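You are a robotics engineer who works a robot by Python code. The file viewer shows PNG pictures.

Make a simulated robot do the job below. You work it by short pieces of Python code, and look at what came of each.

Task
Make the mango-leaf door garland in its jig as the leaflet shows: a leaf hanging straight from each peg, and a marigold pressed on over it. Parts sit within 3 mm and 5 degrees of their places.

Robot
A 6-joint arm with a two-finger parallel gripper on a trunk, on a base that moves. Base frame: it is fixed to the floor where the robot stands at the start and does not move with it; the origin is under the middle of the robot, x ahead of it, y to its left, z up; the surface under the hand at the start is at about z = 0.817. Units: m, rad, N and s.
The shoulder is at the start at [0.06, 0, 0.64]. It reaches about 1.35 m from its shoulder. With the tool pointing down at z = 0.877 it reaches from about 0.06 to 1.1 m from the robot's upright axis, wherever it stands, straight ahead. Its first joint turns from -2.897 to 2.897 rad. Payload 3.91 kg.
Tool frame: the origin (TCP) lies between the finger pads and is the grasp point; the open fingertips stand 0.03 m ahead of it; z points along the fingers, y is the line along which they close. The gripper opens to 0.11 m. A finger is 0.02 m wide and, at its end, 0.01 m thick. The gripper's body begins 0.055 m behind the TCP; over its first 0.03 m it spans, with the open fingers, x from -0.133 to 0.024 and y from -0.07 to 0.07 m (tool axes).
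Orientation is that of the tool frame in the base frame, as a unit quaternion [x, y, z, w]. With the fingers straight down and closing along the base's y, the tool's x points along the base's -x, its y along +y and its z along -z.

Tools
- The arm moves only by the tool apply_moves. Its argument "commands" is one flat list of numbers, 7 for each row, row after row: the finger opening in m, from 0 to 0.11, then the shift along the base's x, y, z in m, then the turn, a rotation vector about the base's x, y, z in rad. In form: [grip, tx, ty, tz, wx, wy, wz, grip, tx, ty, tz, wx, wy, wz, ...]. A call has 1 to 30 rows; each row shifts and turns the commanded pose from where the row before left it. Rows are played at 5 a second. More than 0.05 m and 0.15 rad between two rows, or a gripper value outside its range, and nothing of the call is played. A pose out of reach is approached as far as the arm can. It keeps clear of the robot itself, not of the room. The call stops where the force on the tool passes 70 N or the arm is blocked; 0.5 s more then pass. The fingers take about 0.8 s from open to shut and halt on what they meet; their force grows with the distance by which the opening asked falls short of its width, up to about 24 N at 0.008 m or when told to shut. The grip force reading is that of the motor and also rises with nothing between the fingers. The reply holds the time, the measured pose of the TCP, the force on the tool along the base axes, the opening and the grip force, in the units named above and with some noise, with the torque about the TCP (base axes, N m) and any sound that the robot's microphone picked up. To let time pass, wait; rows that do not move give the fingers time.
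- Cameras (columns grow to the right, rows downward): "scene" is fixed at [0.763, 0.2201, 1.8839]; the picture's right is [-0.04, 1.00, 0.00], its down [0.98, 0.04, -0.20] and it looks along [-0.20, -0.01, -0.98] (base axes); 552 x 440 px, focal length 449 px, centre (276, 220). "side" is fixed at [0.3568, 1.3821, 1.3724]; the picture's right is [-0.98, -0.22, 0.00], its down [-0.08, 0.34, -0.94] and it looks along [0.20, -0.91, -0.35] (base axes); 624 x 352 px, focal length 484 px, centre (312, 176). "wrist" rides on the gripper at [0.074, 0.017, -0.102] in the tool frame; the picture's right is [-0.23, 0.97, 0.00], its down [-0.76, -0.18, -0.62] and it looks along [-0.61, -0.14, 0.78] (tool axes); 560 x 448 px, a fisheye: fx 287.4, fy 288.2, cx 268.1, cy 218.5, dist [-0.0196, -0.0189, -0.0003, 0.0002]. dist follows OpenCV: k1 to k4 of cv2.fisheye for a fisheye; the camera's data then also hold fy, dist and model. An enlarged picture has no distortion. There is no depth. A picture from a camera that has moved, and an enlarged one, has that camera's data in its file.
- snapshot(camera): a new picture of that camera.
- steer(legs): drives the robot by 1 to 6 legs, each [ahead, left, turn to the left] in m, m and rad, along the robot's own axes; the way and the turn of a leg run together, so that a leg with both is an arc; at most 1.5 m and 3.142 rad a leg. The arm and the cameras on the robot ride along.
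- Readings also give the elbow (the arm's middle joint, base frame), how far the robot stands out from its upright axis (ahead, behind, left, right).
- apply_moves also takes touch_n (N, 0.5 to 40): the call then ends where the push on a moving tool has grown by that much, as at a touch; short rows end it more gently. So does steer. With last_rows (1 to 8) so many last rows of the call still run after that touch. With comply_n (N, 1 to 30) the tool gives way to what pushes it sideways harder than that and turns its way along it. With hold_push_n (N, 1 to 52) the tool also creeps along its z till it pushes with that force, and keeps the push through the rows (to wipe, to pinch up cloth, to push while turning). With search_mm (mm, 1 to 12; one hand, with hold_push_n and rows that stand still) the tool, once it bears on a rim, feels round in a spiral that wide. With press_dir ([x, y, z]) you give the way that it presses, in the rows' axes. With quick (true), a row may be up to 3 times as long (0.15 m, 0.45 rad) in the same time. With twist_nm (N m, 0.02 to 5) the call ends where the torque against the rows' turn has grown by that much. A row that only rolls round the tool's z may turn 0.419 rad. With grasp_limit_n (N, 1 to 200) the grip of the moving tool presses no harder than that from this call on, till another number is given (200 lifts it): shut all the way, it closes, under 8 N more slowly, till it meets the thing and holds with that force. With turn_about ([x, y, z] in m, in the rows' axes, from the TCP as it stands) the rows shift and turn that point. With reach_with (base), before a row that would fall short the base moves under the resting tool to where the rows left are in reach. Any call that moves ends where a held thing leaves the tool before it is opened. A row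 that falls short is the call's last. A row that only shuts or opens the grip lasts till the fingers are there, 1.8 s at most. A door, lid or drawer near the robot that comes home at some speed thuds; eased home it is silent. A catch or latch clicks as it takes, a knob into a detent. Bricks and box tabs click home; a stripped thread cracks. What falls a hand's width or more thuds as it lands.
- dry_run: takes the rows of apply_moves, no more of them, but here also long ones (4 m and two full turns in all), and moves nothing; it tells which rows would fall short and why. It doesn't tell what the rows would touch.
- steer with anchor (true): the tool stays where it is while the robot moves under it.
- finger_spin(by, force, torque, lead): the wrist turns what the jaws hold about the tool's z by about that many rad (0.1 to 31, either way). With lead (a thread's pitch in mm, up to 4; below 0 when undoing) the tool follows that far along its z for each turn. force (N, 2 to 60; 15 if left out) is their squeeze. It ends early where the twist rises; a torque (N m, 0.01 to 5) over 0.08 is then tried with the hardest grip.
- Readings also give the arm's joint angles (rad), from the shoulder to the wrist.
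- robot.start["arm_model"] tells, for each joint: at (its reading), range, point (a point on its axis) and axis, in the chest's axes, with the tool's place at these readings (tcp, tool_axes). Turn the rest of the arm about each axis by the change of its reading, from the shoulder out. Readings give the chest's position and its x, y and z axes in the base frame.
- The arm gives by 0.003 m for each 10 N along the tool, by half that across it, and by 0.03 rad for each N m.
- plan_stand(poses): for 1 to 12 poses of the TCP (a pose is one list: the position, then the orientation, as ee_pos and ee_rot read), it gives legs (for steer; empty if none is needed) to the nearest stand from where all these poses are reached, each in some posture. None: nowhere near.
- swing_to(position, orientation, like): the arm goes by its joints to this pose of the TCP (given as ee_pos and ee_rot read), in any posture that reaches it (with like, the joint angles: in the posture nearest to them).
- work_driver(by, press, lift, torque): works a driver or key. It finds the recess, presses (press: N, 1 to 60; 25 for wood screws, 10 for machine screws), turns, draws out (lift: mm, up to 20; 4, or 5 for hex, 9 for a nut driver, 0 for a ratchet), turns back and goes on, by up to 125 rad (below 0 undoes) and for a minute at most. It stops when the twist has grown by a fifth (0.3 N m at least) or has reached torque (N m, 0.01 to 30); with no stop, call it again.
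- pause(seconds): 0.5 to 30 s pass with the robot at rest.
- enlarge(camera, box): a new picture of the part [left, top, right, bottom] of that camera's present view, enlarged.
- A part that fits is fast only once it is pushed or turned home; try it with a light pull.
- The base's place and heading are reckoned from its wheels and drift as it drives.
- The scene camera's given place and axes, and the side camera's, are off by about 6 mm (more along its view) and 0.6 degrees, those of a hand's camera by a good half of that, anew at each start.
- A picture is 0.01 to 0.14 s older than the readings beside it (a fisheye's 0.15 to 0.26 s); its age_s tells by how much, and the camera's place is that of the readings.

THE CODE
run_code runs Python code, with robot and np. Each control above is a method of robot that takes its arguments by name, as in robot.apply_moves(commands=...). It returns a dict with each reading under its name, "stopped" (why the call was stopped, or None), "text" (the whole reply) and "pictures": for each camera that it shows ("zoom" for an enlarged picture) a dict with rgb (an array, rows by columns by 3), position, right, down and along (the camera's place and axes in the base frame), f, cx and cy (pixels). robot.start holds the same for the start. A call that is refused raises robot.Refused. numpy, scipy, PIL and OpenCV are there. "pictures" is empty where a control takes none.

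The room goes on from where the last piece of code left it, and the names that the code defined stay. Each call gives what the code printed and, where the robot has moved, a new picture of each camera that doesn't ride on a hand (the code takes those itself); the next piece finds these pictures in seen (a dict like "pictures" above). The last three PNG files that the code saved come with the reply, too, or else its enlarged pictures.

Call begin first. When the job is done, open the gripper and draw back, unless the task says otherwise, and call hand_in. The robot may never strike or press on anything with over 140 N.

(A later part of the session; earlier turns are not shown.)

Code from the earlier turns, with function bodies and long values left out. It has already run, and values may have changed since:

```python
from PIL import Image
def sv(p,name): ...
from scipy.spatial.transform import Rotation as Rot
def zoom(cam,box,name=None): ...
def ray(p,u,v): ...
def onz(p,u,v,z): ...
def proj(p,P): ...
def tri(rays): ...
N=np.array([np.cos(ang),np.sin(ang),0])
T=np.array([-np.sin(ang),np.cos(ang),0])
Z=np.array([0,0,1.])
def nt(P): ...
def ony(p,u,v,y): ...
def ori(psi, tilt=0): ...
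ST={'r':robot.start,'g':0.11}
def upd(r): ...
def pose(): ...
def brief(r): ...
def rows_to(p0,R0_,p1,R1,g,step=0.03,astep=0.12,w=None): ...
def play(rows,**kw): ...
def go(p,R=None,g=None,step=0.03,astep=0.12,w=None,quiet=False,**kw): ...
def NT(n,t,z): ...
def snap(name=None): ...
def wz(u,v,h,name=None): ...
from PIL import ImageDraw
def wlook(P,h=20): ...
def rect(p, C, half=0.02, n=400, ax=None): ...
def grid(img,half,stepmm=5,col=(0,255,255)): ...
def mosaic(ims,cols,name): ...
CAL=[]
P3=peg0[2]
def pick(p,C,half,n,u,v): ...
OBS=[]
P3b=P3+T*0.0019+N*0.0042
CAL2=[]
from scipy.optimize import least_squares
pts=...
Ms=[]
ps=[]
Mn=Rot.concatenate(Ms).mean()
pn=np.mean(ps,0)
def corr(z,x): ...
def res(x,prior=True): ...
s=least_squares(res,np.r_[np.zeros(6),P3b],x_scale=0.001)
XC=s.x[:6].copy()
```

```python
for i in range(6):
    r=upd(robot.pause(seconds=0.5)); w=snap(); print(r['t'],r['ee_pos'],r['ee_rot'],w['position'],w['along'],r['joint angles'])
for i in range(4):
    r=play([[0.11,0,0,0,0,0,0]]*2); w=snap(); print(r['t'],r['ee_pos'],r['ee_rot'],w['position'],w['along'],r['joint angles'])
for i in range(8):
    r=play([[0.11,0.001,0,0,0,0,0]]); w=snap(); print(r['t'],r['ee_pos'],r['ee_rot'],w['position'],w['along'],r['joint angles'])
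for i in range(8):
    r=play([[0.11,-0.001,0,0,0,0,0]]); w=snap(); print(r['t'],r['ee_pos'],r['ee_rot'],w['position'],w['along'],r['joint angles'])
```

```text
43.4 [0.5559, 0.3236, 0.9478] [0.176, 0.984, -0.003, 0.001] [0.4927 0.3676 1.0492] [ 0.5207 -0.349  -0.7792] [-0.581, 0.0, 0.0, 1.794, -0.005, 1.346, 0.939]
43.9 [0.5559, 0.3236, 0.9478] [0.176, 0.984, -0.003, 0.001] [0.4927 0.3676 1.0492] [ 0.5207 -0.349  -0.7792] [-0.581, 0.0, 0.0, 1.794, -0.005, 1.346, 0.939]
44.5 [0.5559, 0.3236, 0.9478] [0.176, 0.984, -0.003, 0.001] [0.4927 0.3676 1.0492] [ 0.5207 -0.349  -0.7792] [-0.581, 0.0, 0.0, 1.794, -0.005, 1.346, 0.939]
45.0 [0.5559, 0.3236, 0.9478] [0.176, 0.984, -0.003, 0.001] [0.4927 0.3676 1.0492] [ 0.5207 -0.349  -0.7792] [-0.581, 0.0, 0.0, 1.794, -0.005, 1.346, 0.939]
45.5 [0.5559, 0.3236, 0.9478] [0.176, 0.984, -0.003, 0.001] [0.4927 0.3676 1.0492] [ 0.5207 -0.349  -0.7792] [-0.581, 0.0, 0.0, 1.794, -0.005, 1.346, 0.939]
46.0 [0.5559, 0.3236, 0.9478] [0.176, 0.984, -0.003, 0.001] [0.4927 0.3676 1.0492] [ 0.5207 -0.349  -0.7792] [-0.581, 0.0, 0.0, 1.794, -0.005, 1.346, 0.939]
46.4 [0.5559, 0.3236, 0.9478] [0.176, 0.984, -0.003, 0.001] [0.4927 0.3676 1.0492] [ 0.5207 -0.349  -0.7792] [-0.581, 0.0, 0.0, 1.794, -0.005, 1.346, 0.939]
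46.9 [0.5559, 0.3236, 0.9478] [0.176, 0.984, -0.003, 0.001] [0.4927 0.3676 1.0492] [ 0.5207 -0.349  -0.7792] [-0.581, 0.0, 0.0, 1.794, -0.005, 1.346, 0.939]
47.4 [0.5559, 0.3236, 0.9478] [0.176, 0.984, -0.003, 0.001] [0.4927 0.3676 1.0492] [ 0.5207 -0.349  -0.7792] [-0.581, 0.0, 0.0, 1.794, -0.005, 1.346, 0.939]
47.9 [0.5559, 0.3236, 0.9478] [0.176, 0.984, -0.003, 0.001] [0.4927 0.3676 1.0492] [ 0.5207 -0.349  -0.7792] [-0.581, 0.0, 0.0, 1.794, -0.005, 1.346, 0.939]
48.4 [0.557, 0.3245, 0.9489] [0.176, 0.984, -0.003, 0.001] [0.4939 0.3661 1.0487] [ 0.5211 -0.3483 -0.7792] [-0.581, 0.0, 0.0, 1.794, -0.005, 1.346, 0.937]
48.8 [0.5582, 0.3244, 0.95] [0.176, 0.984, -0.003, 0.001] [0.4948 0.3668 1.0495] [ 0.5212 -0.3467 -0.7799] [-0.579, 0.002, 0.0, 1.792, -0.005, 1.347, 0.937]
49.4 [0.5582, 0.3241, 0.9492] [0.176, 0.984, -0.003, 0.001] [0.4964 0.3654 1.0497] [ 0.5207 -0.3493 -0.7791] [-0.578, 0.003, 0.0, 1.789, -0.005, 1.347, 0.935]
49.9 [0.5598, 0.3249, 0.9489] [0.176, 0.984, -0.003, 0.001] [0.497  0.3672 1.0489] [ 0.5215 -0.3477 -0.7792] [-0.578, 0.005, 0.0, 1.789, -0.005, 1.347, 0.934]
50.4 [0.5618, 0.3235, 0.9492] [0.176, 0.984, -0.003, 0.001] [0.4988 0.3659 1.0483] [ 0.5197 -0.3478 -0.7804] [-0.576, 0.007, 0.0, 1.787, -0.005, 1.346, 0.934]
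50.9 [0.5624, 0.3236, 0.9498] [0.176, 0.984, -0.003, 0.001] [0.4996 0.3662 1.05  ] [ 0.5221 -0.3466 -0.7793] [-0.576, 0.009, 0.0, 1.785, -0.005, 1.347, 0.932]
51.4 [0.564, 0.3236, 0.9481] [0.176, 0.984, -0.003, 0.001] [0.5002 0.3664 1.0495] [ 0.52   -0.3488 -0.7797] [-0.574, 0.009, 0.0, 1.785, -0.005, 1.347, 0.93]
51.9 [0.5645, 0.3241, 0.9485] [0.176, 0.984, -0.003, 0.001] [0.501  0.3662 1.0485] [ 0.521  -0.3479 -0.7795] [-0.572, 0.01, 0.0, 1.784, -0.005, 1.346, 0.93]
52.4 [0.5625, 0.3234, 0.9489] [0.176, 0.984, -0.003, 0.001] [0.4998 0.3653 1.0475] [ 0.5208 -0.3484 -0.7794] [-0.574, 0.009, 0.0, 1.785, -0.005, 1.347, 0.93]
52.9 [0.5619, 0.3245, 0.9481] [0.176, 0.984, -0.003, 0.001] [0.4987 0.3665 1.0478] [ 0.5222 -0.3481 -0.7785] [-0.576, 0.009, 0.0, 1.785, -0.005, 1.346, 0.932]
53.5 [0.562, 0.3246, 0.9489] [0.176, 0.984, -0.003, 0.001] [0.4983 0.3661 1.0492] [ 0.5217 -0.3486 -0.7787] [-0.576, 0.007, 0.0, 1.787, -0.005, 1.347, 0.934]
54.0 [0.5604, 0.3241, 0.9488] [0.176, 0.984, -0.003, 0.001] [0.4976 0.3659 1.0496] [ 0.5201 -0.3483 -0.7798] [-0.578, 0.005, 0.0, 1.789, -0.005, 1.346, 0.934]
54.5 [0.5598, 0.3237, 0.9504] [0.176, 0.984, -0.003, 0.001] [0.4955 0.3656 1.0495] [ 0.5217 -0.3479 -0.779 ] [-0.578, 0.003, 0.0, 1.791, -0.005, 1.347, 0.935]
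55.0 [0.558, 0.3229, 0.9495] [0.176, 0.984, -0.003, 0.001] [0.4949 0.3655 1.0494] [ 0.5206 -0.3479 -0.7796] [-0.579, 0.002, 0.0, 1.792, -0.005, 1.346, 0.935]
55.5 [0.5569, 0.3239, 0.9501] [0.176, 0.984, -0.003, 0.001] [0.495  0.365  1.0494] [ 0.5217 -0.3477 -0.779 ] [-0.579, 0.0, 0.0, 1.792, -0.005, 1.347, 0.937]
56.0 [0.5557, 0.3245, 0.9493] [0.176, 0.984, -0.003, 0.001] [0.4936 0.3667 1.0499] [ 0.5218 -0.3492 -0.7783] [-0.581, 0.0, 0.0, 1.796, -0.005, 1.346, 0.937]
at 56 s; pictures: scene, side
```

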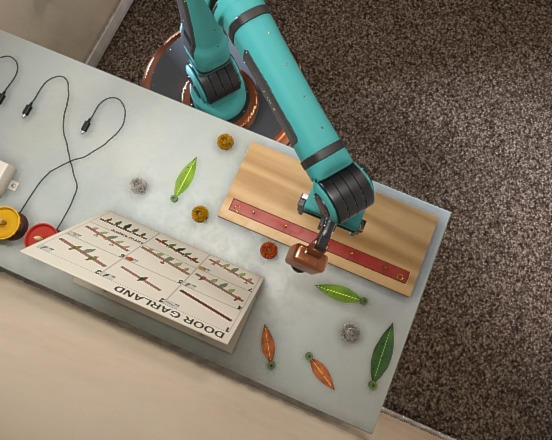

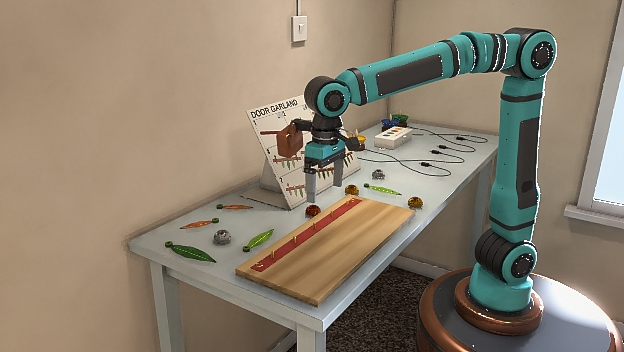

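```python
CMD={'p':np.array([0.5562,0.3240,0.9492]),'R':Rot.from_quat([0.176,0.984,-0.003,0.001])}
ERR=[]
def sync():
    CMD['p'],CMD['R']=pose()
def go(p=None,R=None,g=None,step=0.03,astep=0.12,w=None,quiet=False,**kw):
    if p is None: p=CMD['p']
    if R is None: R=CMD['R']
    if g is None: g=ST['g']
    ST['g']=g
    r=play(rows_to(CMD['p'],CMD['R'],p,R,g,step,astep,w),**kw)
    if r['stopped']: sync()
    else:
        CMD['p']=np.array(p,float);CMD['R']=R
        pm,Rm=pose(); ERR.append(np.r_[pm-CMD['p'],(Rm*R.inv()).as_rotvec()])
    if not quiet:
        brief(r)
        if not r['stopped']: print('   err mm/mrad',(ERR[-1]*1000).round(1))
    return r
def grip(g,n=3,**kw):
    ST['g']=g; r=play([[g,0,0,0,0,0,0]]*n,**kw); brief(r); return r
go(NT(0.34,0.5,0.93),ori(-20.5))
FV={}
for g in (0.11,0.06,0.02,0.0):
    r=grip(g,5)
    if g==0.11:
        FV[g]=[zoom('wrist',[135,160,195,220]),zoom('wrist',[350,120,410,180])]
    elif g==0.06:
        FV[g]=[zoom('wrist',[180,145,240,205]),zoom('wrist',[300,120,360,180])]
    else:
        FV[g]=[zoom('wrist',[230,130,310,210])]
    FV[g]=[dict(z,op=r['opening']) for z in FV[g]]
mosaic(FV[0.11][0:1] and [z['rgb'] for z in FV[0.11]+FV[0.06]],2,'a.png')
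mosaic([z['rgb'] for z in FV[0.02]+FV[0.0]],2,'b.png')
```

```text
t 57.1 p [0.494  0.3483 0.9297] nt [0.3407 0.4992 0.9297] psi -20.39 z [ 0.0007  0.0039 -1.    ] F [0.2, -0.6, 0.3] M [0.0, -0.01, 0.0] open 0.1102 gf 0.1 stop None
   err mm/mrad [ 0.4 -1.  -0.3  3.9 -0.7  1.8]
t 58.2 p [0.4928 0.3491 0.9317] nt [0.3393 0.4996 0.9317] psi -20.39 z [ 0.0007  0.0039 -1.    ] F [0.1, -0.6, 0.5] M [-0.01, 0.0, -0.04] open 0.1102 gf 0.0 stop None
t 59.8 p [0.494  0.3495 0.9288] nt [0.3403 0.5004 0.9288] psi -20.39 z [-0.0016  0.0023 -1.    ] F [0.4, 0.5, -0.6] M [-0.03, -0.01, 0.03] open 0.0599 gf 0.0 stop None
t 61.4 p [0.4939 0.3483 0.9303] nt [0.3406 0.4992 0.9303] psi -20.40 z [-0.0029  0.0066 -1.    ] F [0.4, 0.7, -0.3] M [0.02, -0.03, -0.02] open 0.0198 gf 0.0 stop None
t 62.8 p [0.4939 0.3482 0.93  ] nt [0.3407 0.4991 0.93  ] psi -20.40 z [-0.0048  0.007  -1.    ] F [0.4, -1.2, 0.0] M [-0.01, 0.02, -0.02] open 0.0 gf 19.0 stop None
at 63 s; pictures: scene, side, a.png, b.png
```

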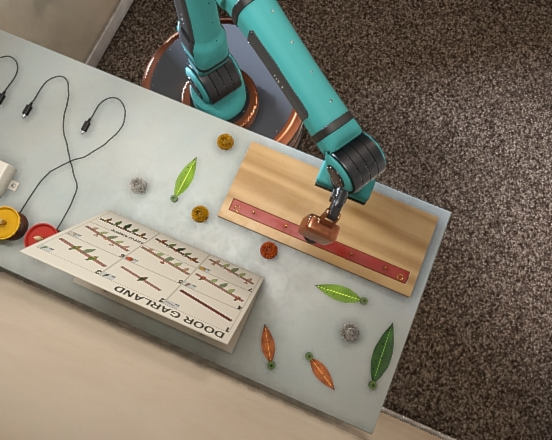

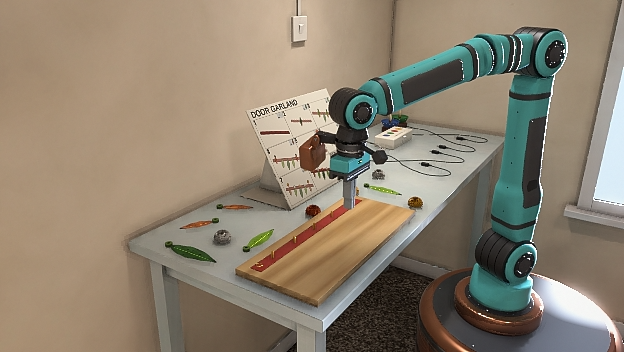

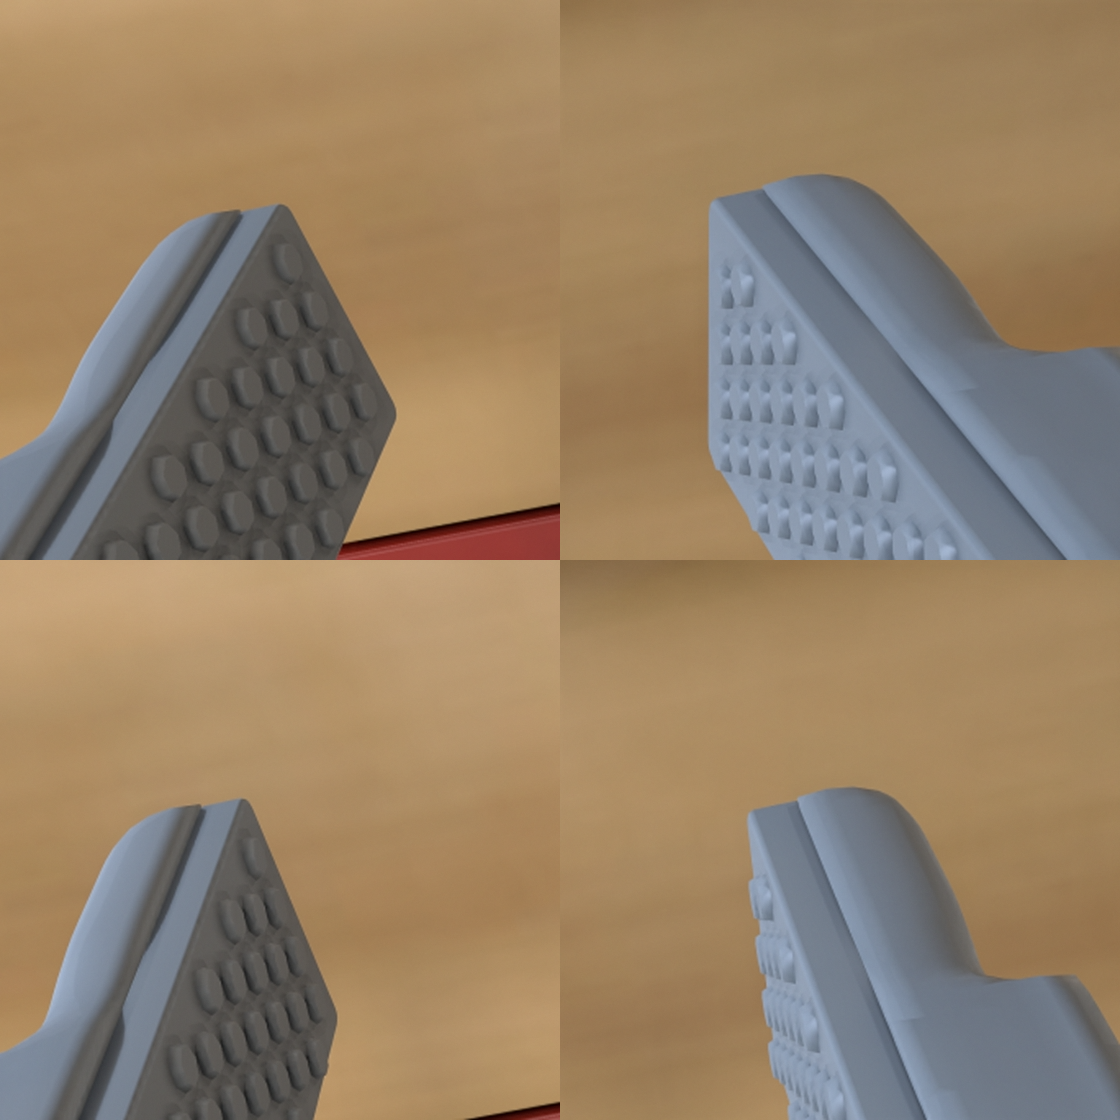

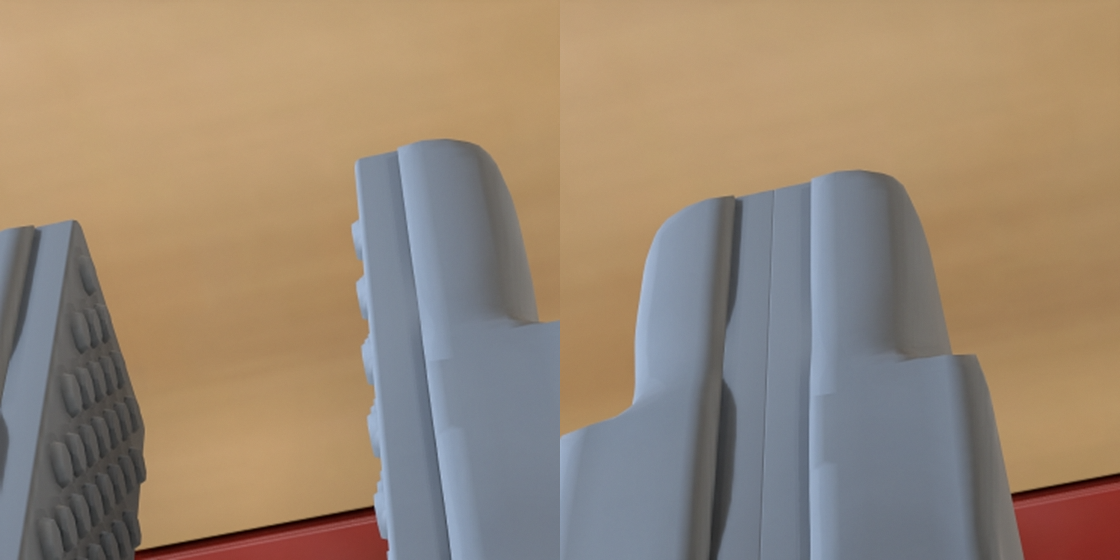

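```python
FO=[(FV[0.11][0],(283,204),1,-1),(FV[0.11][0],(398,414),-1,-1),(FV[0.11][1],(149,198),1,1),(FV[0.11][1],(149,458),-1,1),
(FV[0.06][0],(245,238),1,-1),(FV[0.06][0],(338,458),-1,-1),(FV[0.06][1],(188,251),1,1),(FV[0.02][0],(77,219),1,-1),(FV[0.02][0],(355,160),1,1),(FV[0.0][0],(215,190),1,0)]
def toolcam(z,x=None):
    if x is None: x=XC
    q=dict(z); q['position']=pn+x[:3]; M=(Rot.from_rotvec(x[3:6])*Mn).as_matrix()
    q['right'],q['down'],q['along']=M[:,0],M[:,1],M[:,2]; return q
def res2(x):
    out=list(res(x[:9]))
    for z,uv,sx,sy in FO:
        o,d=ray(toolcam(z,x),*uv); Q=o+d*(x[10]-o[2])/d[2]
        out+=[(Q[0]-sx*x[9])/0.00015,(Q[1]-sy*z['op']/2)/0.00015]
    out+=[(x[9]-0.01)/0.001,(x[10]-0.03)/0.001]
    return np.array(out)
s2=least_squares(res2,np.r_[s.x,0.01,0.03],x_scale=0.001)
print(s2.x,nt(s2.x[6:9])); rr=res2(s2.x); print((rr[:26]*0.4).reshape(-1,2).round(2)); print((rr[32:52]*0.15).reshape(-1,2).round(2))
print(np.sqrt(np.diag(np.linalg.inv(s2.jac.T@s2.jac))))
```

```text
[-0.0034  0.0006 -0.0008 -0.0019  0.0034 -0.0058  0.5843  0.3146  0.8335  0.0097  0.03  ] [0.4371 0.4993 0.8335]
[[ 1.03  0.03]
 [-0.59 -0.58]
 [-0.49 -0.49]
 [-0.64  1.03]
 [-0.54  0.42]
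 [ 0.91  0.47]
 [-0.99 -0.23]
 [-0.17  0.89]
 [ 0.18 -0.6 ]
 [ 1.16 -0.01]
 [ 0.47 -0.15]
 [ 0.11 -1.4 ]
 [-0.44  0.6 ]]
[[-0.12  0.02]
 [ 0.12  0.25]
 [ 0.19 -0.1 ]
 [-0.17 -0.07]
 [-0.05 -0.35]
 [ 0.17 -0.18]
 [ 0.07  0.45]
 [ 0.   -0.6 ]
 [ 0.02  0.75]
 [-0.01  0.1 ]]
[0.0003 0.0003 0.001  0.0017 0.0024 0.0014 0.0001 0.0001 0.001  0.0001 0.0009]
at 63 s; pictures: none, as the robot has not moved
```

```python
def res2(x):
    out=list(res(x[:9]))
    for z,uv,sx,sy in FO:
        o,d=ray(toolcam(z,x),*uv); Q=o+d*(x[10]-o[2])/d[2]
        out+=[(Q[0]-sx*x[9])/0.0002,(Q[1]-sy*(z['op']/2+x[11]))/0.0002]
    out+=[(x[9]-0.01)/0.001,(x[10]-0.03)/0.0005,x[11]/0.0005]
    return np.array(out)
s2=least_squares(res2,np.r_[s.x,0.01,0.03,0],x_scale=0.001)
print(s2.x,nt(s2.x[6:9])); rr=res2(s2.x); print((rr[:26]*0.4).round(2)); print((rr[32:52]*0.2).round(2))
print(np.sqrt(np.diag(np.linalg.inv(s2.jac.T@s2.jac))))
XC=s2.x[:6].copy()
go(NT(0.38,0.30,1.02),ori(-20.5),g=0.11)
rows=rows_to(CMD['p'],CMD['R'],NT(0.44,0.21,1.0),ori(-20.5,-60),0.11)
print(robot.dry_run(commands=[float(x) for r_ in rows for x in r_])['text'])
```

```text
[-0.0014  0.0012 -0.0026 -0.0007 -0.0025 -0.005   0.5843  0.3146  0.8337  0.0099  0.0301  0.0008] [0.4371 0.4993 0.8337]
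[ 1.05  0.17 -0.68 -0.53 -0.51 -0.57 -0.52  1.02 -0.5   0.37  0.83  0.46 -0.44 -0.32 -0.17  0.25  0.2   0.01  1.12 -0.   -0.17 -0.07 -0.05 -1.38
 -0.16  0.59]
[-0.13 -0.1   0.08  0.05  0.17 -0.02 -0.21  0.02 -0.06 -0.03  0.13  0.08  0.05  0.12 -0.01  0.07  0.    0.09 -0.03  0.11]
[0.0005 0.0004 0.0006 0.0019 0.0026 0.0016 0.0001 0.0001 0.0006 0.0001 0.0005 0.0001]
t 65.2 p [0.4608 0.1468 1.0205] nt [0.3802 0.2989 1.0205] psi -20.39 z [-0.0009  0.0063 -1.    ] F [-0.6, 0.3, 0.4] M [-0.01, -0.04, 0.01] open 0.11 gf 0.1 stop None
   err mm/mrad [-0.2 -1.1  0.5  6.3  0.9  1.8]
every row is in reach
at 65 s; pictures: scene, side
```

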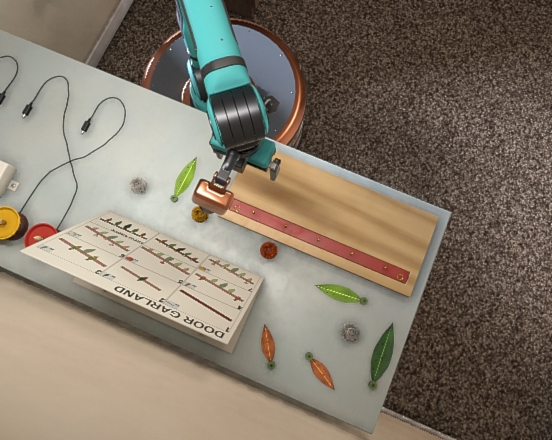

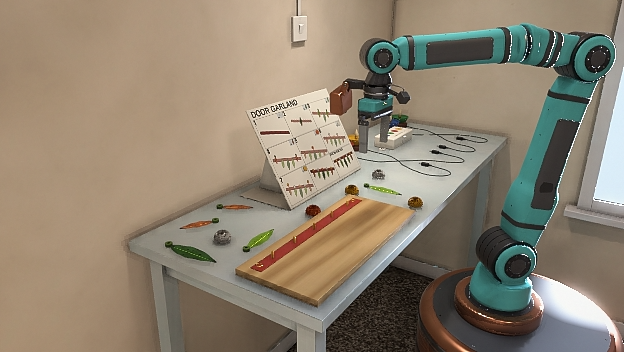

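```python
go(NT(0.47,0.21,1.03),ori(-20.5,-50))
w=snap(); Image.fromarray(w['rgb'][::-1,::-1]).save('a.png')
z=zoom('wrist',[120,10,420,260]); Image.fromarray(z['rgb'][::-1,::-1]).save('b.png')
```

```text
t 67.9 p [0.5135 0.0288 1.0306] nt [0.4709 0.2068 1.0306] psi -20.17 z [ 0.7199 -0.26   -0.6436] F [-0.4, 0.2, 0.6] M [0.0, 0.0, 0.01] open 0.11 gf 0.0 stop None
   err mm/mrad [-0.3 -3.3  0.6  6.4 -1.3  5.8]
at 68 s; pictures: scene, side, a.png, b.png
```

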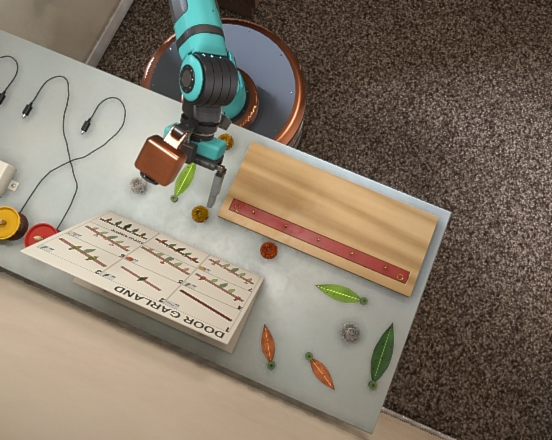

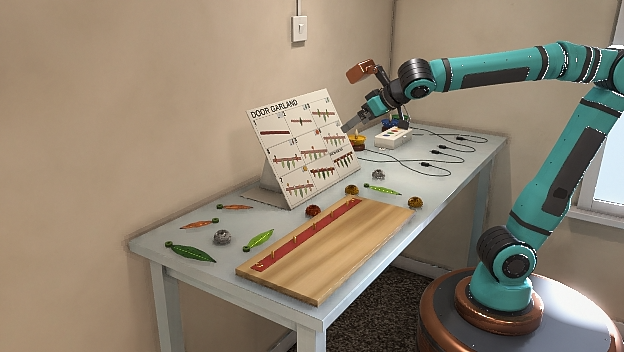

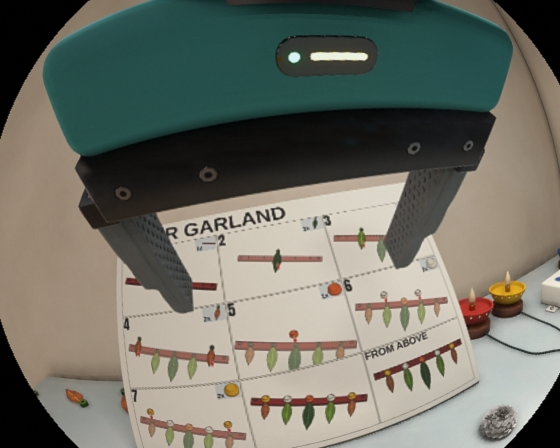

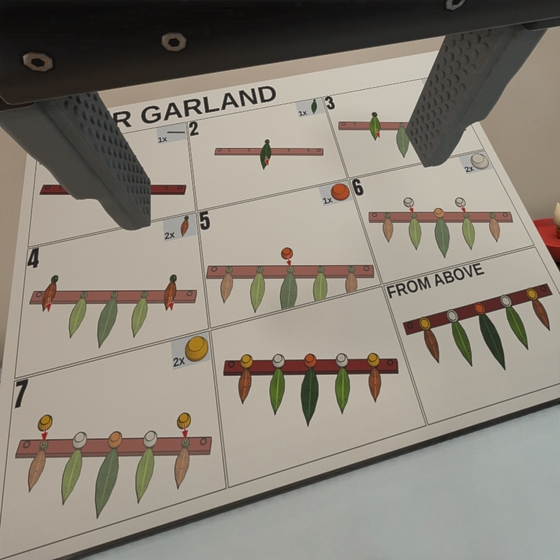

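```python
go(NT(0.40,0.30,1.03),ori(-20.5),quiet=True)
go(NT(0.42,0.62,0.98),ori(69.5),quiet=True)
go(NT(0.50,0.70,0.95),ori(159.5,10))
go(NT(0.68,0.741,0.89),ori(159.5,10),g=0.05)
print(np.array(ERR[-5:])*1000)
w=snap('a.png')
```

```text
t 77.5 p [0.7135 0.4813 0.949 ] nt [0.4998 0.7007 0.949 ] psi 159.38 z [ 0.1599 -0.0675 -0.9848] F [0.1, 0.6, -0.3] M [-0.02, -0.02, 0.0] open 0.11 gf 0.2 stop None
   err mm/mrad [ 0.   0.7 -1.  -6.5  2.7 -2.2]
t 79.5 p [0.8973 0.4536 0.8895] nt [0.6816 0.7391 0.8895] psi 159.38 z [ 0.1599 -0.0675 -0.9848] F [-0.8, 0.0, 0.5] M [-0.01, 0.01, 0.03] open 0.0496 gf 0.1 stop None
   err mm/mrad [ 0.9 -2.3 -0.5 -6.5  2.7 -2.2]
[[-0.2795 -3.3037  0.6     6.4225 -1.2601  5.8346]
 [ 0.6689 -0.7187 -0.3     2.6804  3.581   1.8429]
 [-0.5309  0.0503  0.1    -3.419   4.9284 -0.3971]
 [ 0.0187  0.7332 -1.     -6.4581  2.6641 -2.1662]
 [ 0.8592 -2.3331 -0.5    -6.4581  2.6641 -2.1662]]
at 80 s; pictures: scene, side, a.png
```

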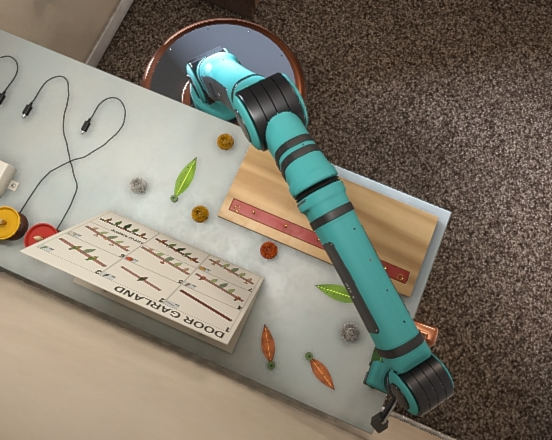

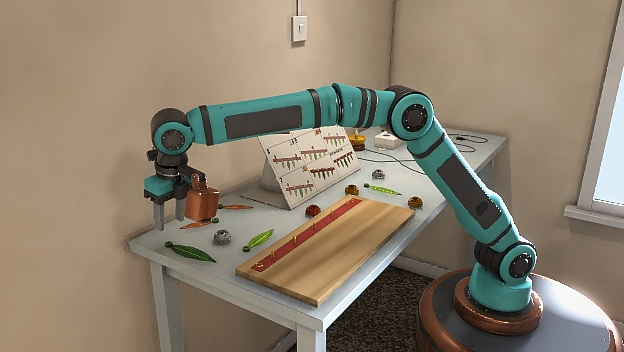

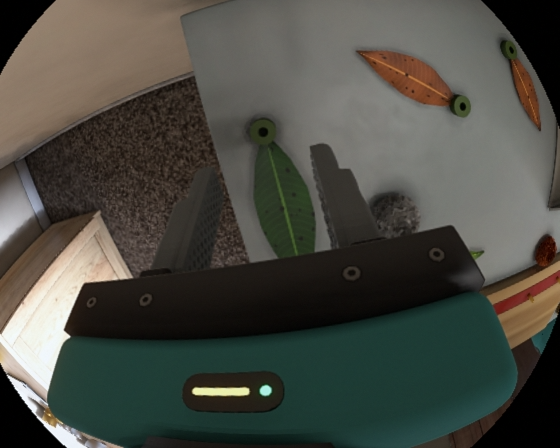

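```python
def armclear():
    e=np.array(ST['r']['elbow']); s0=np.array([0.06,0,0.64])
    L=s0+np.linspace(0,1,200)[:,None]*(e-s0)
    n_=L@N; 
    d1=np.hypot(np.maximum(0,0.238-n_),np.maximum(0,L[:,2]-0.80)); d2=np.hypot(np.maximum(0,0.27-n_),np.maximum(0,L[:,2]-0.817))
    return e,min(d1.min(),d2.min())
print(armclear(),ST['r']['joint angles'])
# correct the tracked command by the steady offset
e=np.mean(ERR[-2:],0); CMD['R']=Rot.from_rotvec(e[3:]*0.85)*CMD['R']; CMD['p']=CMD['p']+np.array([0.0002,-0.0009,-0.0002])
def cam(z):
    # corrected camera, with the tool's pose averaged from both readings and the tracked command
    Rc=Rot.from_matrix(np.array([z['right'],z['down'],z['along']]).T)*Mn.inv()
    Rt=Rot.concatenate([Rc,z['ee'][1]]).mean()
    tp=(np.array(z['position'])-Rt.apply(pn)+z['ee'][0]+z.get('cmd',z['ee'][0]))/3
    q=dict(z); q['position']=tp+Rt.apply(pn+XC[:3]); M=(Rt*Rot.from_rotvec(XC[3:6])*Mn).as_matrix()
    q['right'],q['down'],q['along']=M[:,0],M[:,1],M[:,2]; q['tp']=tp;q['tR']=Rt
    return q
def wl(P,h=20):
    z=wlook(P,h); z['cmd']=CMD['p'].copy(); return cam(z)
def wfull():
    z=dict(snap()); z['ee']=pose(); z['cmd']=CMD['p'].copy(); return cam(z)
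w=wfull(); C=onz(w,262,131,0.809); print(nt(C))
z=wl(C,24); Zd1=z
z2=wl(onz(w,280,190,0.805),75)
mosaic([grid(rect(z,C,0.015,480),0.015),grid(rect(z2,C-N*0.06,0.08,480),0.08,10)],2,'a.png')
```

```text
(array([0.3862, 0.1883, 1.0984]), np.float64(0.08700255164841349)) [-0.529, 0.606, 0.0, 1.056, -0.141, 1.372, -2.234]
[0.6983 0.7407 0.809 ]
at 80 s; pictures: a.png
```

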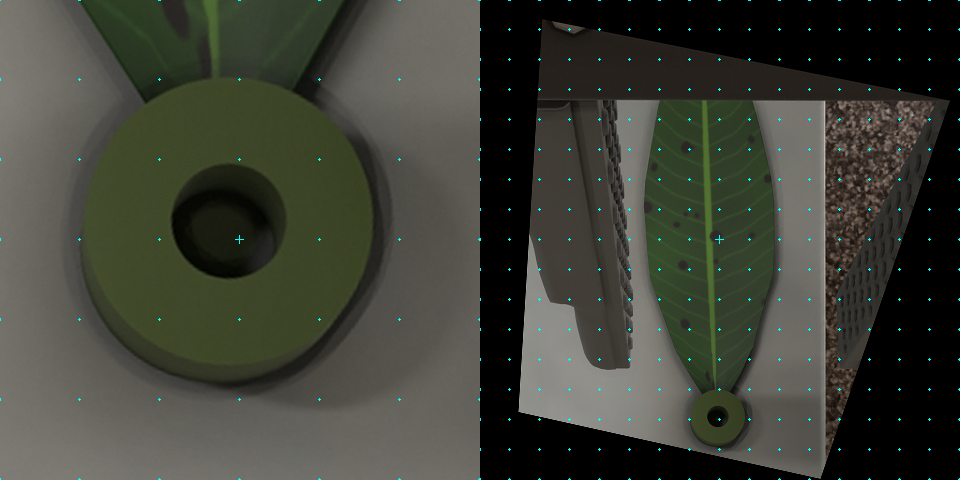

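```python
AM=robot.start['arm_model']; CH=np.array([0.0608,0.0001,0.6399]); CHR=np.array(robot.start['chest axes']).T
def fk(q):
    Rr=Rot.identity(); t=np.zeros(3); pts=[]
    for i in range(7):
        a=np.array(AM['axis'][i]); p=np.array(AM['point'][i])
        pts.append(CH+CHR@(Rr.apply(p)+t))
        if np.linalg.norm(a)<0.5: continue
        Ri=Rot.from_rotvec(a/np.linalg.norm(a)*(q[i]-AM['at'][i]))
        t=Rr.apply(p-Ri.apply(p))+t; Rr=Rr*Ri
    return CH+CHR@(Rr.apply(AM['tcp'])+t), Rot.from_matrix(CHR)*Rr*Rot.from_matrix(np.array(AM['tool_axes']).T), np.array(pts)
def ik(p,R,q0=None):
    q0=np.array(ST['r']['joint angles'] if q0 is None else q0)
    def f(q):
        a,b,_=fk(q); return np.r_[a-p,0.3*(b*R.inv()).as_rotvec(),q[2]]
    return least_squares(f,q0).x
LEAF=np.array([NT(n_,t_,z_) for t_ in np.linspace(-0.01,0.425,30) for n_,z_ in zip(np.linspace(0.57,0.72,20),np.linspace(0.8,1.075,20))])
def check(p,R,q0=None):
    q=ik(p,R,q0); _,_,P=fk(q)
    L=P[1]+np.linspace(0,1,200)[:,None]*(P[3]-P[1]); n_=L@N
    d=min(np.hypot(np.maximum(0,0.238-n_),np.maximum(0,L[:,2]-0.80)).min(),np.hypot(np.maximum(0,0.27-n_),np.maximum(0,L[:,2]-0.817)).min())
    F=np.vstack([P[4]+np.linspace(0,1,40)[:,None]*(P[5]-P[4]),P[5]+np.linspace(0,1,20)[:,None]*(p-P[5])])
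    dl=np.linalg.norm(F[:,None]-LEAF[None],axis=2).min()
    hand=np.array([[-0.135,y,z] for y in(-.045,.045) for z in(-0.05,-0.125)]+[[0.10,y,z] for y in(-0.005,0.04) for z in(-0.10,-0.135)]+[[x,y,z] for x in(-.024,.024) for y in(-.07,.07) for z in(-.05,-.11)])
    H=p+R.apply(hand)
    print('q',q.round(2),'upper arm axis-table %.3f'%d,'forearm axis-leaflet %.3f'%dl,'wrist n %.3f'%(P[5]@N),'hand max n %.3f min z %.3f'%((H@N).max(),H[:,2].min()),'hand-leaflet %.3f'%np.linalg.norm(H[:,None]-LEAF[None],axis=2).min())
print(fk(ST['r']['joint angles'])[0],ST['r']['ee_pos'],fk(ST['r']['joint angles'])[2][3],ST['r']['elbow'])
check(CMD['p'],CMD['R'])
check(NT(0.693,0.74,0.832),ori(159.5,10))
check(NT(0.74,0.51,0.832),ori(191,20))
check(NT(0.74,0.51,0.832),ori(176,20))
check(NT(0.70,0.583,0.832),ori(38.7,0))
check(NT(0.70,0.583,0.832),ori(218.7,0))
check(NT(0.70,0.583,0.832),ori(218.7,10))
zs=zoom('side',[400,120,560,290],'a.png')
```

```text
[0.8911 0.4531 0.8958] [0.8973, 0.4536, 0.8895] [0.3836 0.189  1.1014] [0.3862, 0.1883, 1.0984]
q [-0.53  0.62  0.    1.04 -0.14  1.37 -2.23] upper arm axis-table 0.086 forearm axis-leaflet 0.252 wrist n 0.645 hand max n 0.762 min z 0.915 hand-leaflet 0.246
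q [-0.52  0.64  0.    1.11 -0.14  1.28 -2.23] upper arm axis-table 0.081 forearm axis-leaflet 0.231 wrist n 0.657 hand max n 0.774 min z 0.858 hand-leaflet 0.245
q [-0.27  0.35  0.    1.6  -0.04  0.85 -3.04] upper arm axis-table 0.116 forearm axis-leaflet 0.046 wrist n 0.680 hand max n 0.812 min z 0.833 hand-leaflet 0.007
q [-0.29  0.35 -0.    1.59 -0.16  0.88 -2.7 ] upper arm axis-table 0.116 forearm axis-leaflet 0.064 wrist n 0.673 hand max n 0.809 min z 0.833 hand-leaflet 0.024
q [-0.36  0.48  0.    1.37 -0.    1.29 -0.32] upper arm axis-table 0.096 forearm axis-leaflet 0.122 wrist n 0.700 hand max n 0.808 min z 0.882 hand-leaflet 0.070
q [-0.36  0.48  0.    1.37 -0.    1.29 -3.46] upper arm axis-table 0.096 forearm axis-leaflet 0.122 wrist n 0.700 hand max n 0.786 min z 0.882 hand-leaflet 0.023
q [-0.35  0.43  0.    1.46  0.06  1.09 -3.5 ] upper arm axis-table 0.106 forearm axis-leaflet 0.109 wrist n 0.682 hand max n 0.776 min z 0.858 hand-leaflet 0.017
at 80 s; pictures: a.png
```

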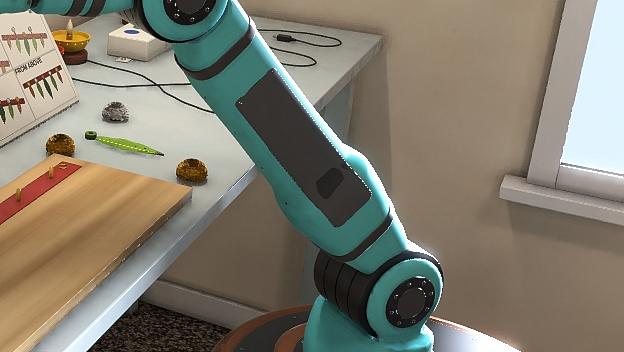

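```python
go(NT(0.66,0.72,0.95),ori(159.5,10),quiet=True)
go(NT(0.42,0.42,0.97),ori(159.5,0))
d=T*0.22
r=upd(robot.steer(legs=[[float(d[0]),float(d[1]),0.0]])); print(r['text'])
CH=np.array(r['chest position']); CHR=np.array(r['chest axes']).T
sync()
check(NT(0.693,0.74,0.832),ori(159.5,10))
```

```text
t 84.2 p [0.5396 0.2465 0.9701] nt [0.4191 0.4199 0.9701] psi 159.85 z [ 0.005   0.0052 -1.    ] F [-0.4, -0.2, -0.1] M [-0.01, -0.01, -0.02] open 0.0496 gf 0.1 stop None
   err mm/mrad [-0.9  0.2  0.1  5.2 -5.   6.1]
t: 86.2
ee_pos: [0.6163, 0.4488, 0.9693]
ee_rot: [0.984, -0.177, 0.002, -0.001]
wrist_force: [-0.1, -0.7, -0.4]
moment: [-0.02, 0.01, 0.02]
opening: 0.0496
grasp_force: 0.1
joint angles: [-0.476, -0.096, 0.0, 1.855, -0.002, 1.375, -2.311]
elbow: [0.1276, 0.2009, 1.2341]
robot x, y, heading: [0.0759, 0.2045, 0.003]
stands out: [0.628, 0.305, 0.344, 0.305]
chest position: [0.1396, 0.2029, 0.6394]
chest axes: [[1.0, -0.0003, -0.0025], [0.0003, 1.0, -0.0009], [0.0025, 0.0009, 1.0]]
q [-0.34  0.36  0.    1.56 -0.13  1.09 -2.39] upper arm axis-table 0.115 forearm axis-leaflet 0.272 wrist n 0.657 hand max n 0.774 min z 0.858 hand-leaflet 0.245
at 86 s; pictures: scene, side
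```

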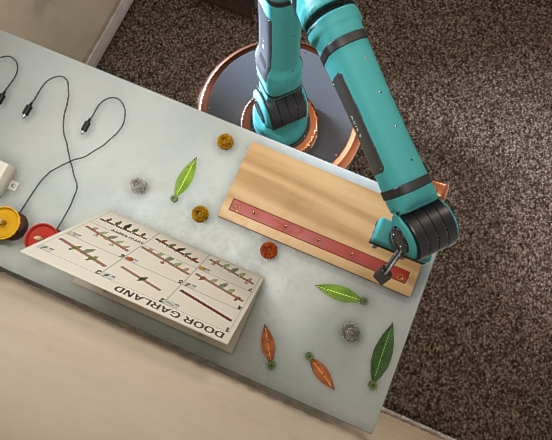

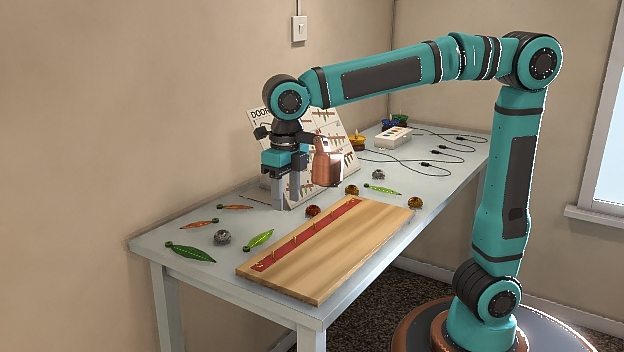

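```python
ZT=0.8337
PG=[NT(0.437,0.4993+0.083*(i-2),ZT) for i in range(5)]
PV={}
for i in (4,3,2,1,0):
    go(PG[i]+Z*0.07-N*0.02,ori(159.5 if i>0 else 150),quiet=True)
    upd(robot.pause(seconds=0.5))
    PV[i]=wl(PG[i],24)
print(np.array(ERR[-5:])*1000)
mosaic([grid(rect(PV[i],PG[i],0.01,320),0.01) for i in range(5)],3,'a.png')
```

```text
[[-1.0853 -0.8315  1.      1.2563 -4.2922 -0.1256]
 [-2.4181  0.6123  0.2     1.6122 -2.324  -0.1256]
 [-0.3508  1.0561  0.1     3.2245 -4.6481 -0.1256]
 [-0.2836 -0.2002  0.4     3.5816 -2.6809  3.812 ]
 [-0.7164  0.9436  0.9     2.4487  1.4138  6.0001]]
at 95 s; pictures: scene, side, a.png
```

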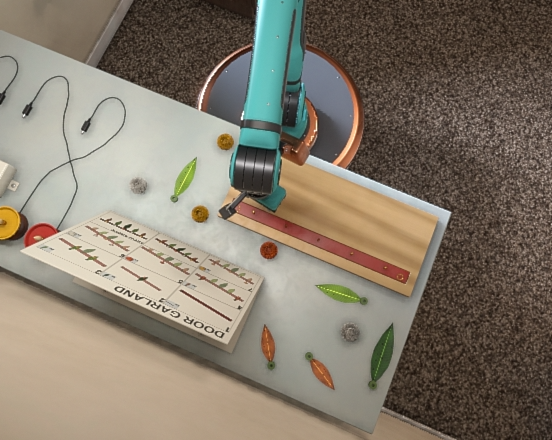

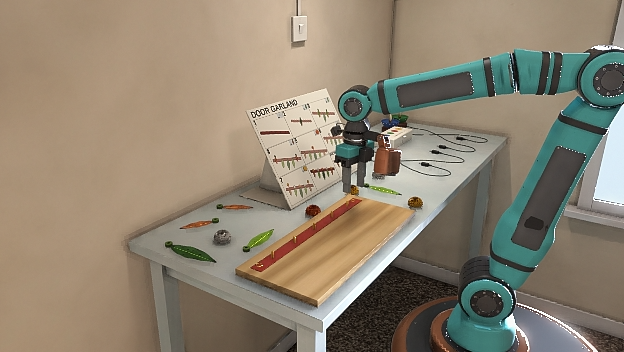

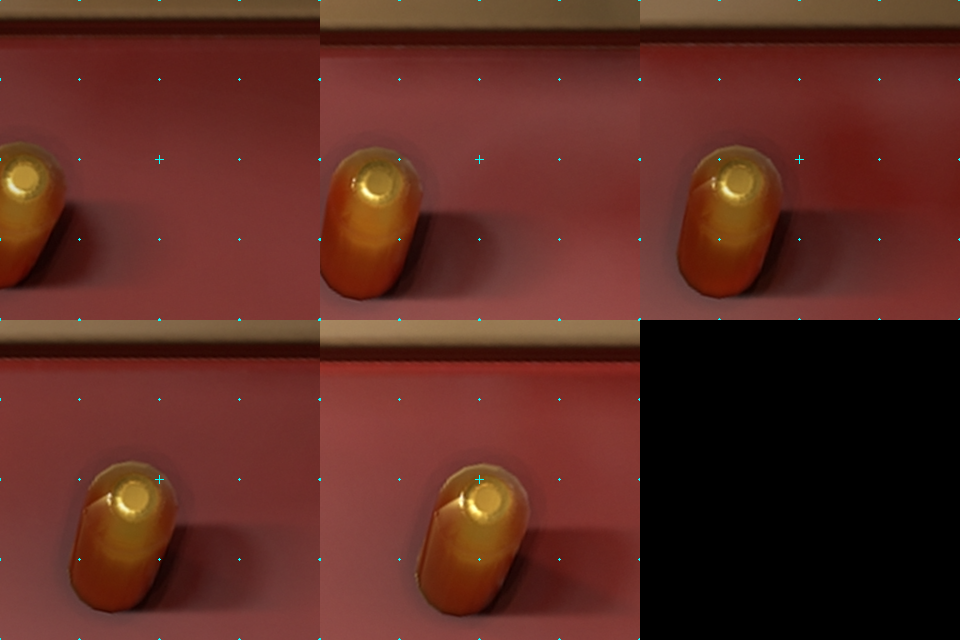

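```python
for i,(u,v) in enumerate([(24,178),(59,182),(97,180),(133,177),(164,179)]):
    PG[i]=pick(PV[i],PG[i],0.01,320,u,v); print(nt(PG[i]))
CMD['p']=CMD['p']+np.array([-0.0008,0.0003,0.0004]); CMD['R']=Rot.from_rotvec([0.002,-0.002,0.001])*CMD['R']
def probe(n_,t_,z0,depth=0.02):
    go(NT(n_,t_,z0+0.06),ori(159.5),g=0.002,quiet=True)
    go(NT(n_,t_,z0+0.04),quiet=True)
    r=go(NT(n_,t_,z0+0.04-depth),step=0.001,touch_n=2.5)
    print(r['text'])
    r2=upd(robot.pause(seconds=1)); brief(r2)
    go(CMD['p']+Z*0.05)
probe(0.39,0.54,0.817)
go(NT(0.60,0.54,0.90),quiet=True)
probe(0.60,0.54,0.80)
```

```text
[0.4382 0.3248 0.8337]
[0.4384 0.41   0.8337]
[0.4383 0.4954 0.8337]
[0.4381 0.5806 0.8337]
[0.4382 0.6656 0.8337]
STOP stopped in row 13: the force on the tool changed by as much as was asked; the commanded pose now lies on the row's line, as far along as the tool got
t 100.9 p [0.5552 0.3707 0.8466] nt [0.3902 0.5417 0.8466] psi 159.38 z [-0.0027 -0.0036 -1.    ] F [-0.1, -0.4, 0.9] M [0.0, -0.04, -0.04] open 0.0 gf 17.5 stop stopped in row 13: the force on the tool changed by as much as was asked; the commanded pose now lies on the row's line, as far along as the tool got
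t: 100.9
ee_pos: [0.5552, 0.3707, 0.8466]
ee_rot: [0.984, -0.179, -0.001, 0.002]
wrist_force: [-0.1, -0.4, 0.9]
moment: [0.0, -0.04, -0.04]
opening: 0.0
grasp_force: 17.5
joint angles: [-0.382, -0.197, 0.0, 2.18, -0.003, 1.159, -2.398]
elbow: [0.0698, 0.1772, 1.2314]
joints allow a turn about the tool's z of: [5.411, -0.524]
robot x, y, heading: [0.0759, 0.2044, 0.003]
stands out: [0.568, 0.305, 0.305, 0.305]
chest position: [0.1387, 0.2017, 0.6396]
chest axes: [[1.0, -0.0005, -0.0019], [0.0005, 1.0, -0.0003], [0.0019, 0.0003, 1.0]]
stopped in row 13: the force on the tool changed by as much as was asked; the commanded pose now lies on the row's line, as far along as the tool got
t 101.9 p [0.5552 0.3708 0.8466] nt [0.3902 0.5418 0.8466] psi 159.38 z [-0.0047 -0.0032 -1.    ] F [0.4, 0.1, 1.1] M [0.0, 0.0, 0.0] open 0.0 gf 17.4 stop None
t 102.9 p [0.5564 0.3702 0.8971] nt [0.3915 0.5416 0.8971] psi 159.38 z [-0.0047 -0.0032 -1.    ] F [0.6, 0.0, 0.0] M [0.02, -0.01, 0.0] open 0.0 gf 17.3 stop None
   err mm/mrad [ 1.2 -0.5  0.5  0.4  2.  -0. ]
STOP stopped in row 12: the force on the tool changed by as much as was asked; the commanded pose now lies on the row's line, as far along as the tool got
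t 109.3 p [0.7514 0.294  0.829 ] nt [0.6009 0.5385 0.829 ] psi 159.27 z [-0.0047 -0.0032 -1.    ] F [0.0, -1.1, 1.3] M [-0.01, -0.05, -0.02] open 0.0 gf 16.6 stop stopped in row 12: the force on the tool changed by as much as was asked; the commanded pose now lies on the row's line, as far along as the tool got
t: 109.3
ee_pos: [0.7514, 0.294, 0.829]
ee_rot: [0.984, -0.18, -0.002, 0.002]
wrist_force: [0.0, -1.1, 1.3]
moment: [-0.01, -0.05, -0.02]
opening: 0.0
grasp_force: 16.6
joint angles: [-0.152, 0.094, 0.0, 1.909, -0.003, 1.136, -2.628]
elbow: [0.2354, 0.2179, 1.224]
joints allow a turn about the tool's z of: [5.585, -0.349]
robot x, y, heading: [0.0759, 0.2044, 0.003]
stands out: [0.764, 0.305, 0.305, 0.305]
chest position: [0.1379, 0.2039, 0.6391]
chest axes: [[1.0, -0.0005, -0.0034], [0.0005, 1.0, -0.0003], [0.0034, 0.0003, 1.0]]
stopped in row 12: the force on the tool changed by as much as was asked; the commanded pose now lies on the row's line, as far along as the tool got
t 110.3 p [0.7512 0.2935 0.829 ] nt [0.6008 0.538  0.829 ] psi 159.38 z [-0.0047 -0.0032 -1.    ] F [-0.2, 0.2, 0.5] M [0.08, -0.01, 0.0] open 0.0 gf 16.6 stop None
t 111.2 p [0.7503 0.2938 0.8786] nt [0.5999 0.538  0.8786] psi 159.27 z [-0.0047 -0.0032 -1.    ] F [-0.1, -0.6, 0.3] M [0.02, -0.03, -0.01] open 0.0 gf 17.3 stop None
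   err mm/mrad [-1.1 -0.2 -0.4  0.   0.   0. ]
at 111 s; pictures: scene, side
```

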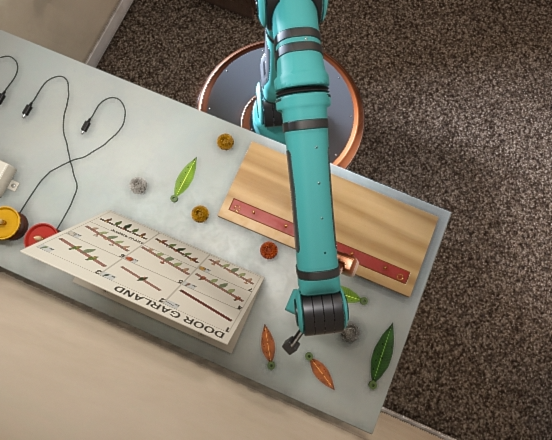

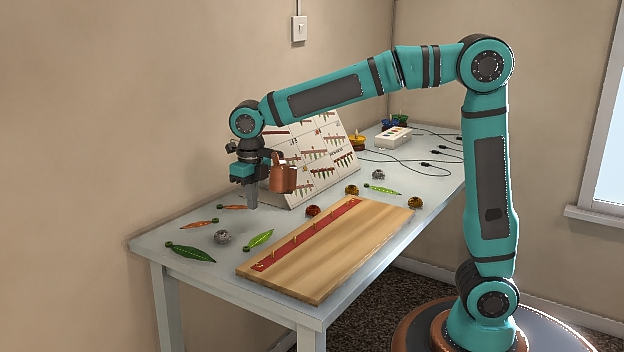

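```python
from scipy import ndimage as ndi
from scipy.optimize import minimize
def go(p=None,R=None,g=None,step=0.03,astep=0.12,w=None,quiet=False,**kw):
    if p is None: p=CMD['p']
    if R is None: R=CMD['R']
    if g is None: g=ST['g']
    ST['g']=g; p=np.array(p,float)
    r=play(rows_to(CMD['p'],CMD['R'],p,R,g,step,astep,w),**kw)
    if r['stopped']:
        d=p-CMD['p']
        if "on the row's line" in r['stopped'] and np.linalg.norm(d)>1e-6 and (R*CMD['R'].inv()).magnitude()<1e-6:
            d/=np.linalg.norm(d); CMD['p']=CMD['p']+d*((pose()[0]-CMD['p'])@d)
        else: sync()
    else:
        CMD['p']=p;CMD['R']=R
        pm,Rm=pose(); ERR.append(np.r_[pm-CMD['p'],(Rm*R.inv()).as_rotvec()])
    if not quiet:
        brief(r)
        if not r['stopped']: print('   err mm/mrad',(ERR[-1]*1000).round(1))
    return r
def fitring(z,C,ax=None,half=0.016,n=512,wo=1.0,rng=5):
    img=rect(z,C,half,n,ax); k=n/(2*half*1000)
    f=ndi.gaussian_filter(np.sqrt(img.astype(float)),(1.2,1.2,0))
    th=np.linspace(0,2*np.pi,120,endpoint=False); cs=np.cos(th); sn=np.sin(th)
    def samp(cx,cy,r): return np.stack([ndi.map_coordinates(f[...,c],[cy+r*sn,cx+r*cs],order=1,mode='nearest') for c in range(3)],1)
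    def score(x):
        cx,cy,s=x; sc=0
        for r,wt in ((3.57,1.0),(9.0,wo)):
            a=samp(cx,cy,(r*s-0.15)*k); b=samp(cx,cy,(r*s+0.15)*k)
            sc+=wt*np.sqrt(np.minimum(np.linalg.norm(a-b,axis=1),2.0)).mean()
        return -sc
    c0=(n-1)/2; g_=np.arange(-rng,rng+.01,0.25)*k
    best=sorted([(score((c0+a,c0+b,1.0)),c0+a,c0+b) for a in g_ for b in g_])[:4]
    o=min([minimize(score,[b[1],b[2],1.0],method='Nelder-Mead',options=dict(initial_simplex=np.array([b[1],b[2],1.0])+np.array([[0,0,0],[2,0,0],[0,2,0],[0,0,0.015]]),xatol=0.01,fatol=1e-5)) for b in best],key=lambda o:o.fun)
    cx,cy,s=o.x; ex,ey=(T,N) if ax is None else ax
    P=C+ex*(cx-c0)/k/1000+ey*(cy-c0)/k/1000
    im=Image.fromarray(img); d=ImageDraw.Draw(im)
    for r in (3.57,9.0):
        for t_ in th[::4]: d.point([cx+r*s*k*np.cos(t_),cy+r*s*k*np.sin(t_)],fill=(255,0,255)); 
    d.line([cx-5,cy,cx+5,cy],fill=(255,0,255)); d.line([cx,cy-5,cx,cy+5],fill=(255,0,255))
    return P,s,np.array(im)
go(NT(0.60,0.60,0.93),ori(159.5,5),g=0.05,quiet=True)
C=NT(0.698,0.737,0.808)
go(NT(0.66,0.737,0.91),ori(159.5,10))
za=wl(C,26); Pa,sa,ia=fitring(za,C)
go(NT(0.692,0.737,0.865),ori(159.5,10))
zb=wl(C,32); Pb,sb,ib=fitring(zb,C)
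print(nt(Pa),sa,nt(Pb),sb)
P,e=tri([(z_['position'],(P_-z_['position'])/np.linalg.norm(P_-z_['position'])) for z_,P_ in((za,Pa),(zb,Pb))]); print(nt(P),e)
mosaic([ia,ib],2,'a.png')
w=wfull(); sv(w,'b.png')
```

```text
t 114.1 p [0.8758 0.4598 0.9119] nt [0.6593 0.7374 0.9119] psi 159.99 z [ 0.169  -0.0622 -0.9837] F [-0.8, 0.4, -0.5] M [0.01, 0.02, -0.02] open 0.0503 gf 0.0 stop None
   err mm/mrad [-0.5  0.6  1.9 -2.8 -5.9  8.6]
t 115.0 p [0.9061 0.45   0.8677] nt [0.6911 0.7388 0.8677] psi 160.11 z [ 0.1691 -0.062  -0.9836] F [0.4, 0.8, -0.6] M [0.0, 0.0, -0.02] open 0.0503 gf 0.1 stop None
   err mm/mrad [-0.2  2.   2.7 -3.  -5.9 10.6]
[0.6975 0.7366 0.808 ] 1.0036204335725163 [0.7033 0.7359 0.808 ] 0.963223436797182
[0.6951 0.7392 0.7736] [8.773380659597181e-05, 8.773380659618788e-05]
at 115 s; pictures: scene, side, a.png, b.png
```

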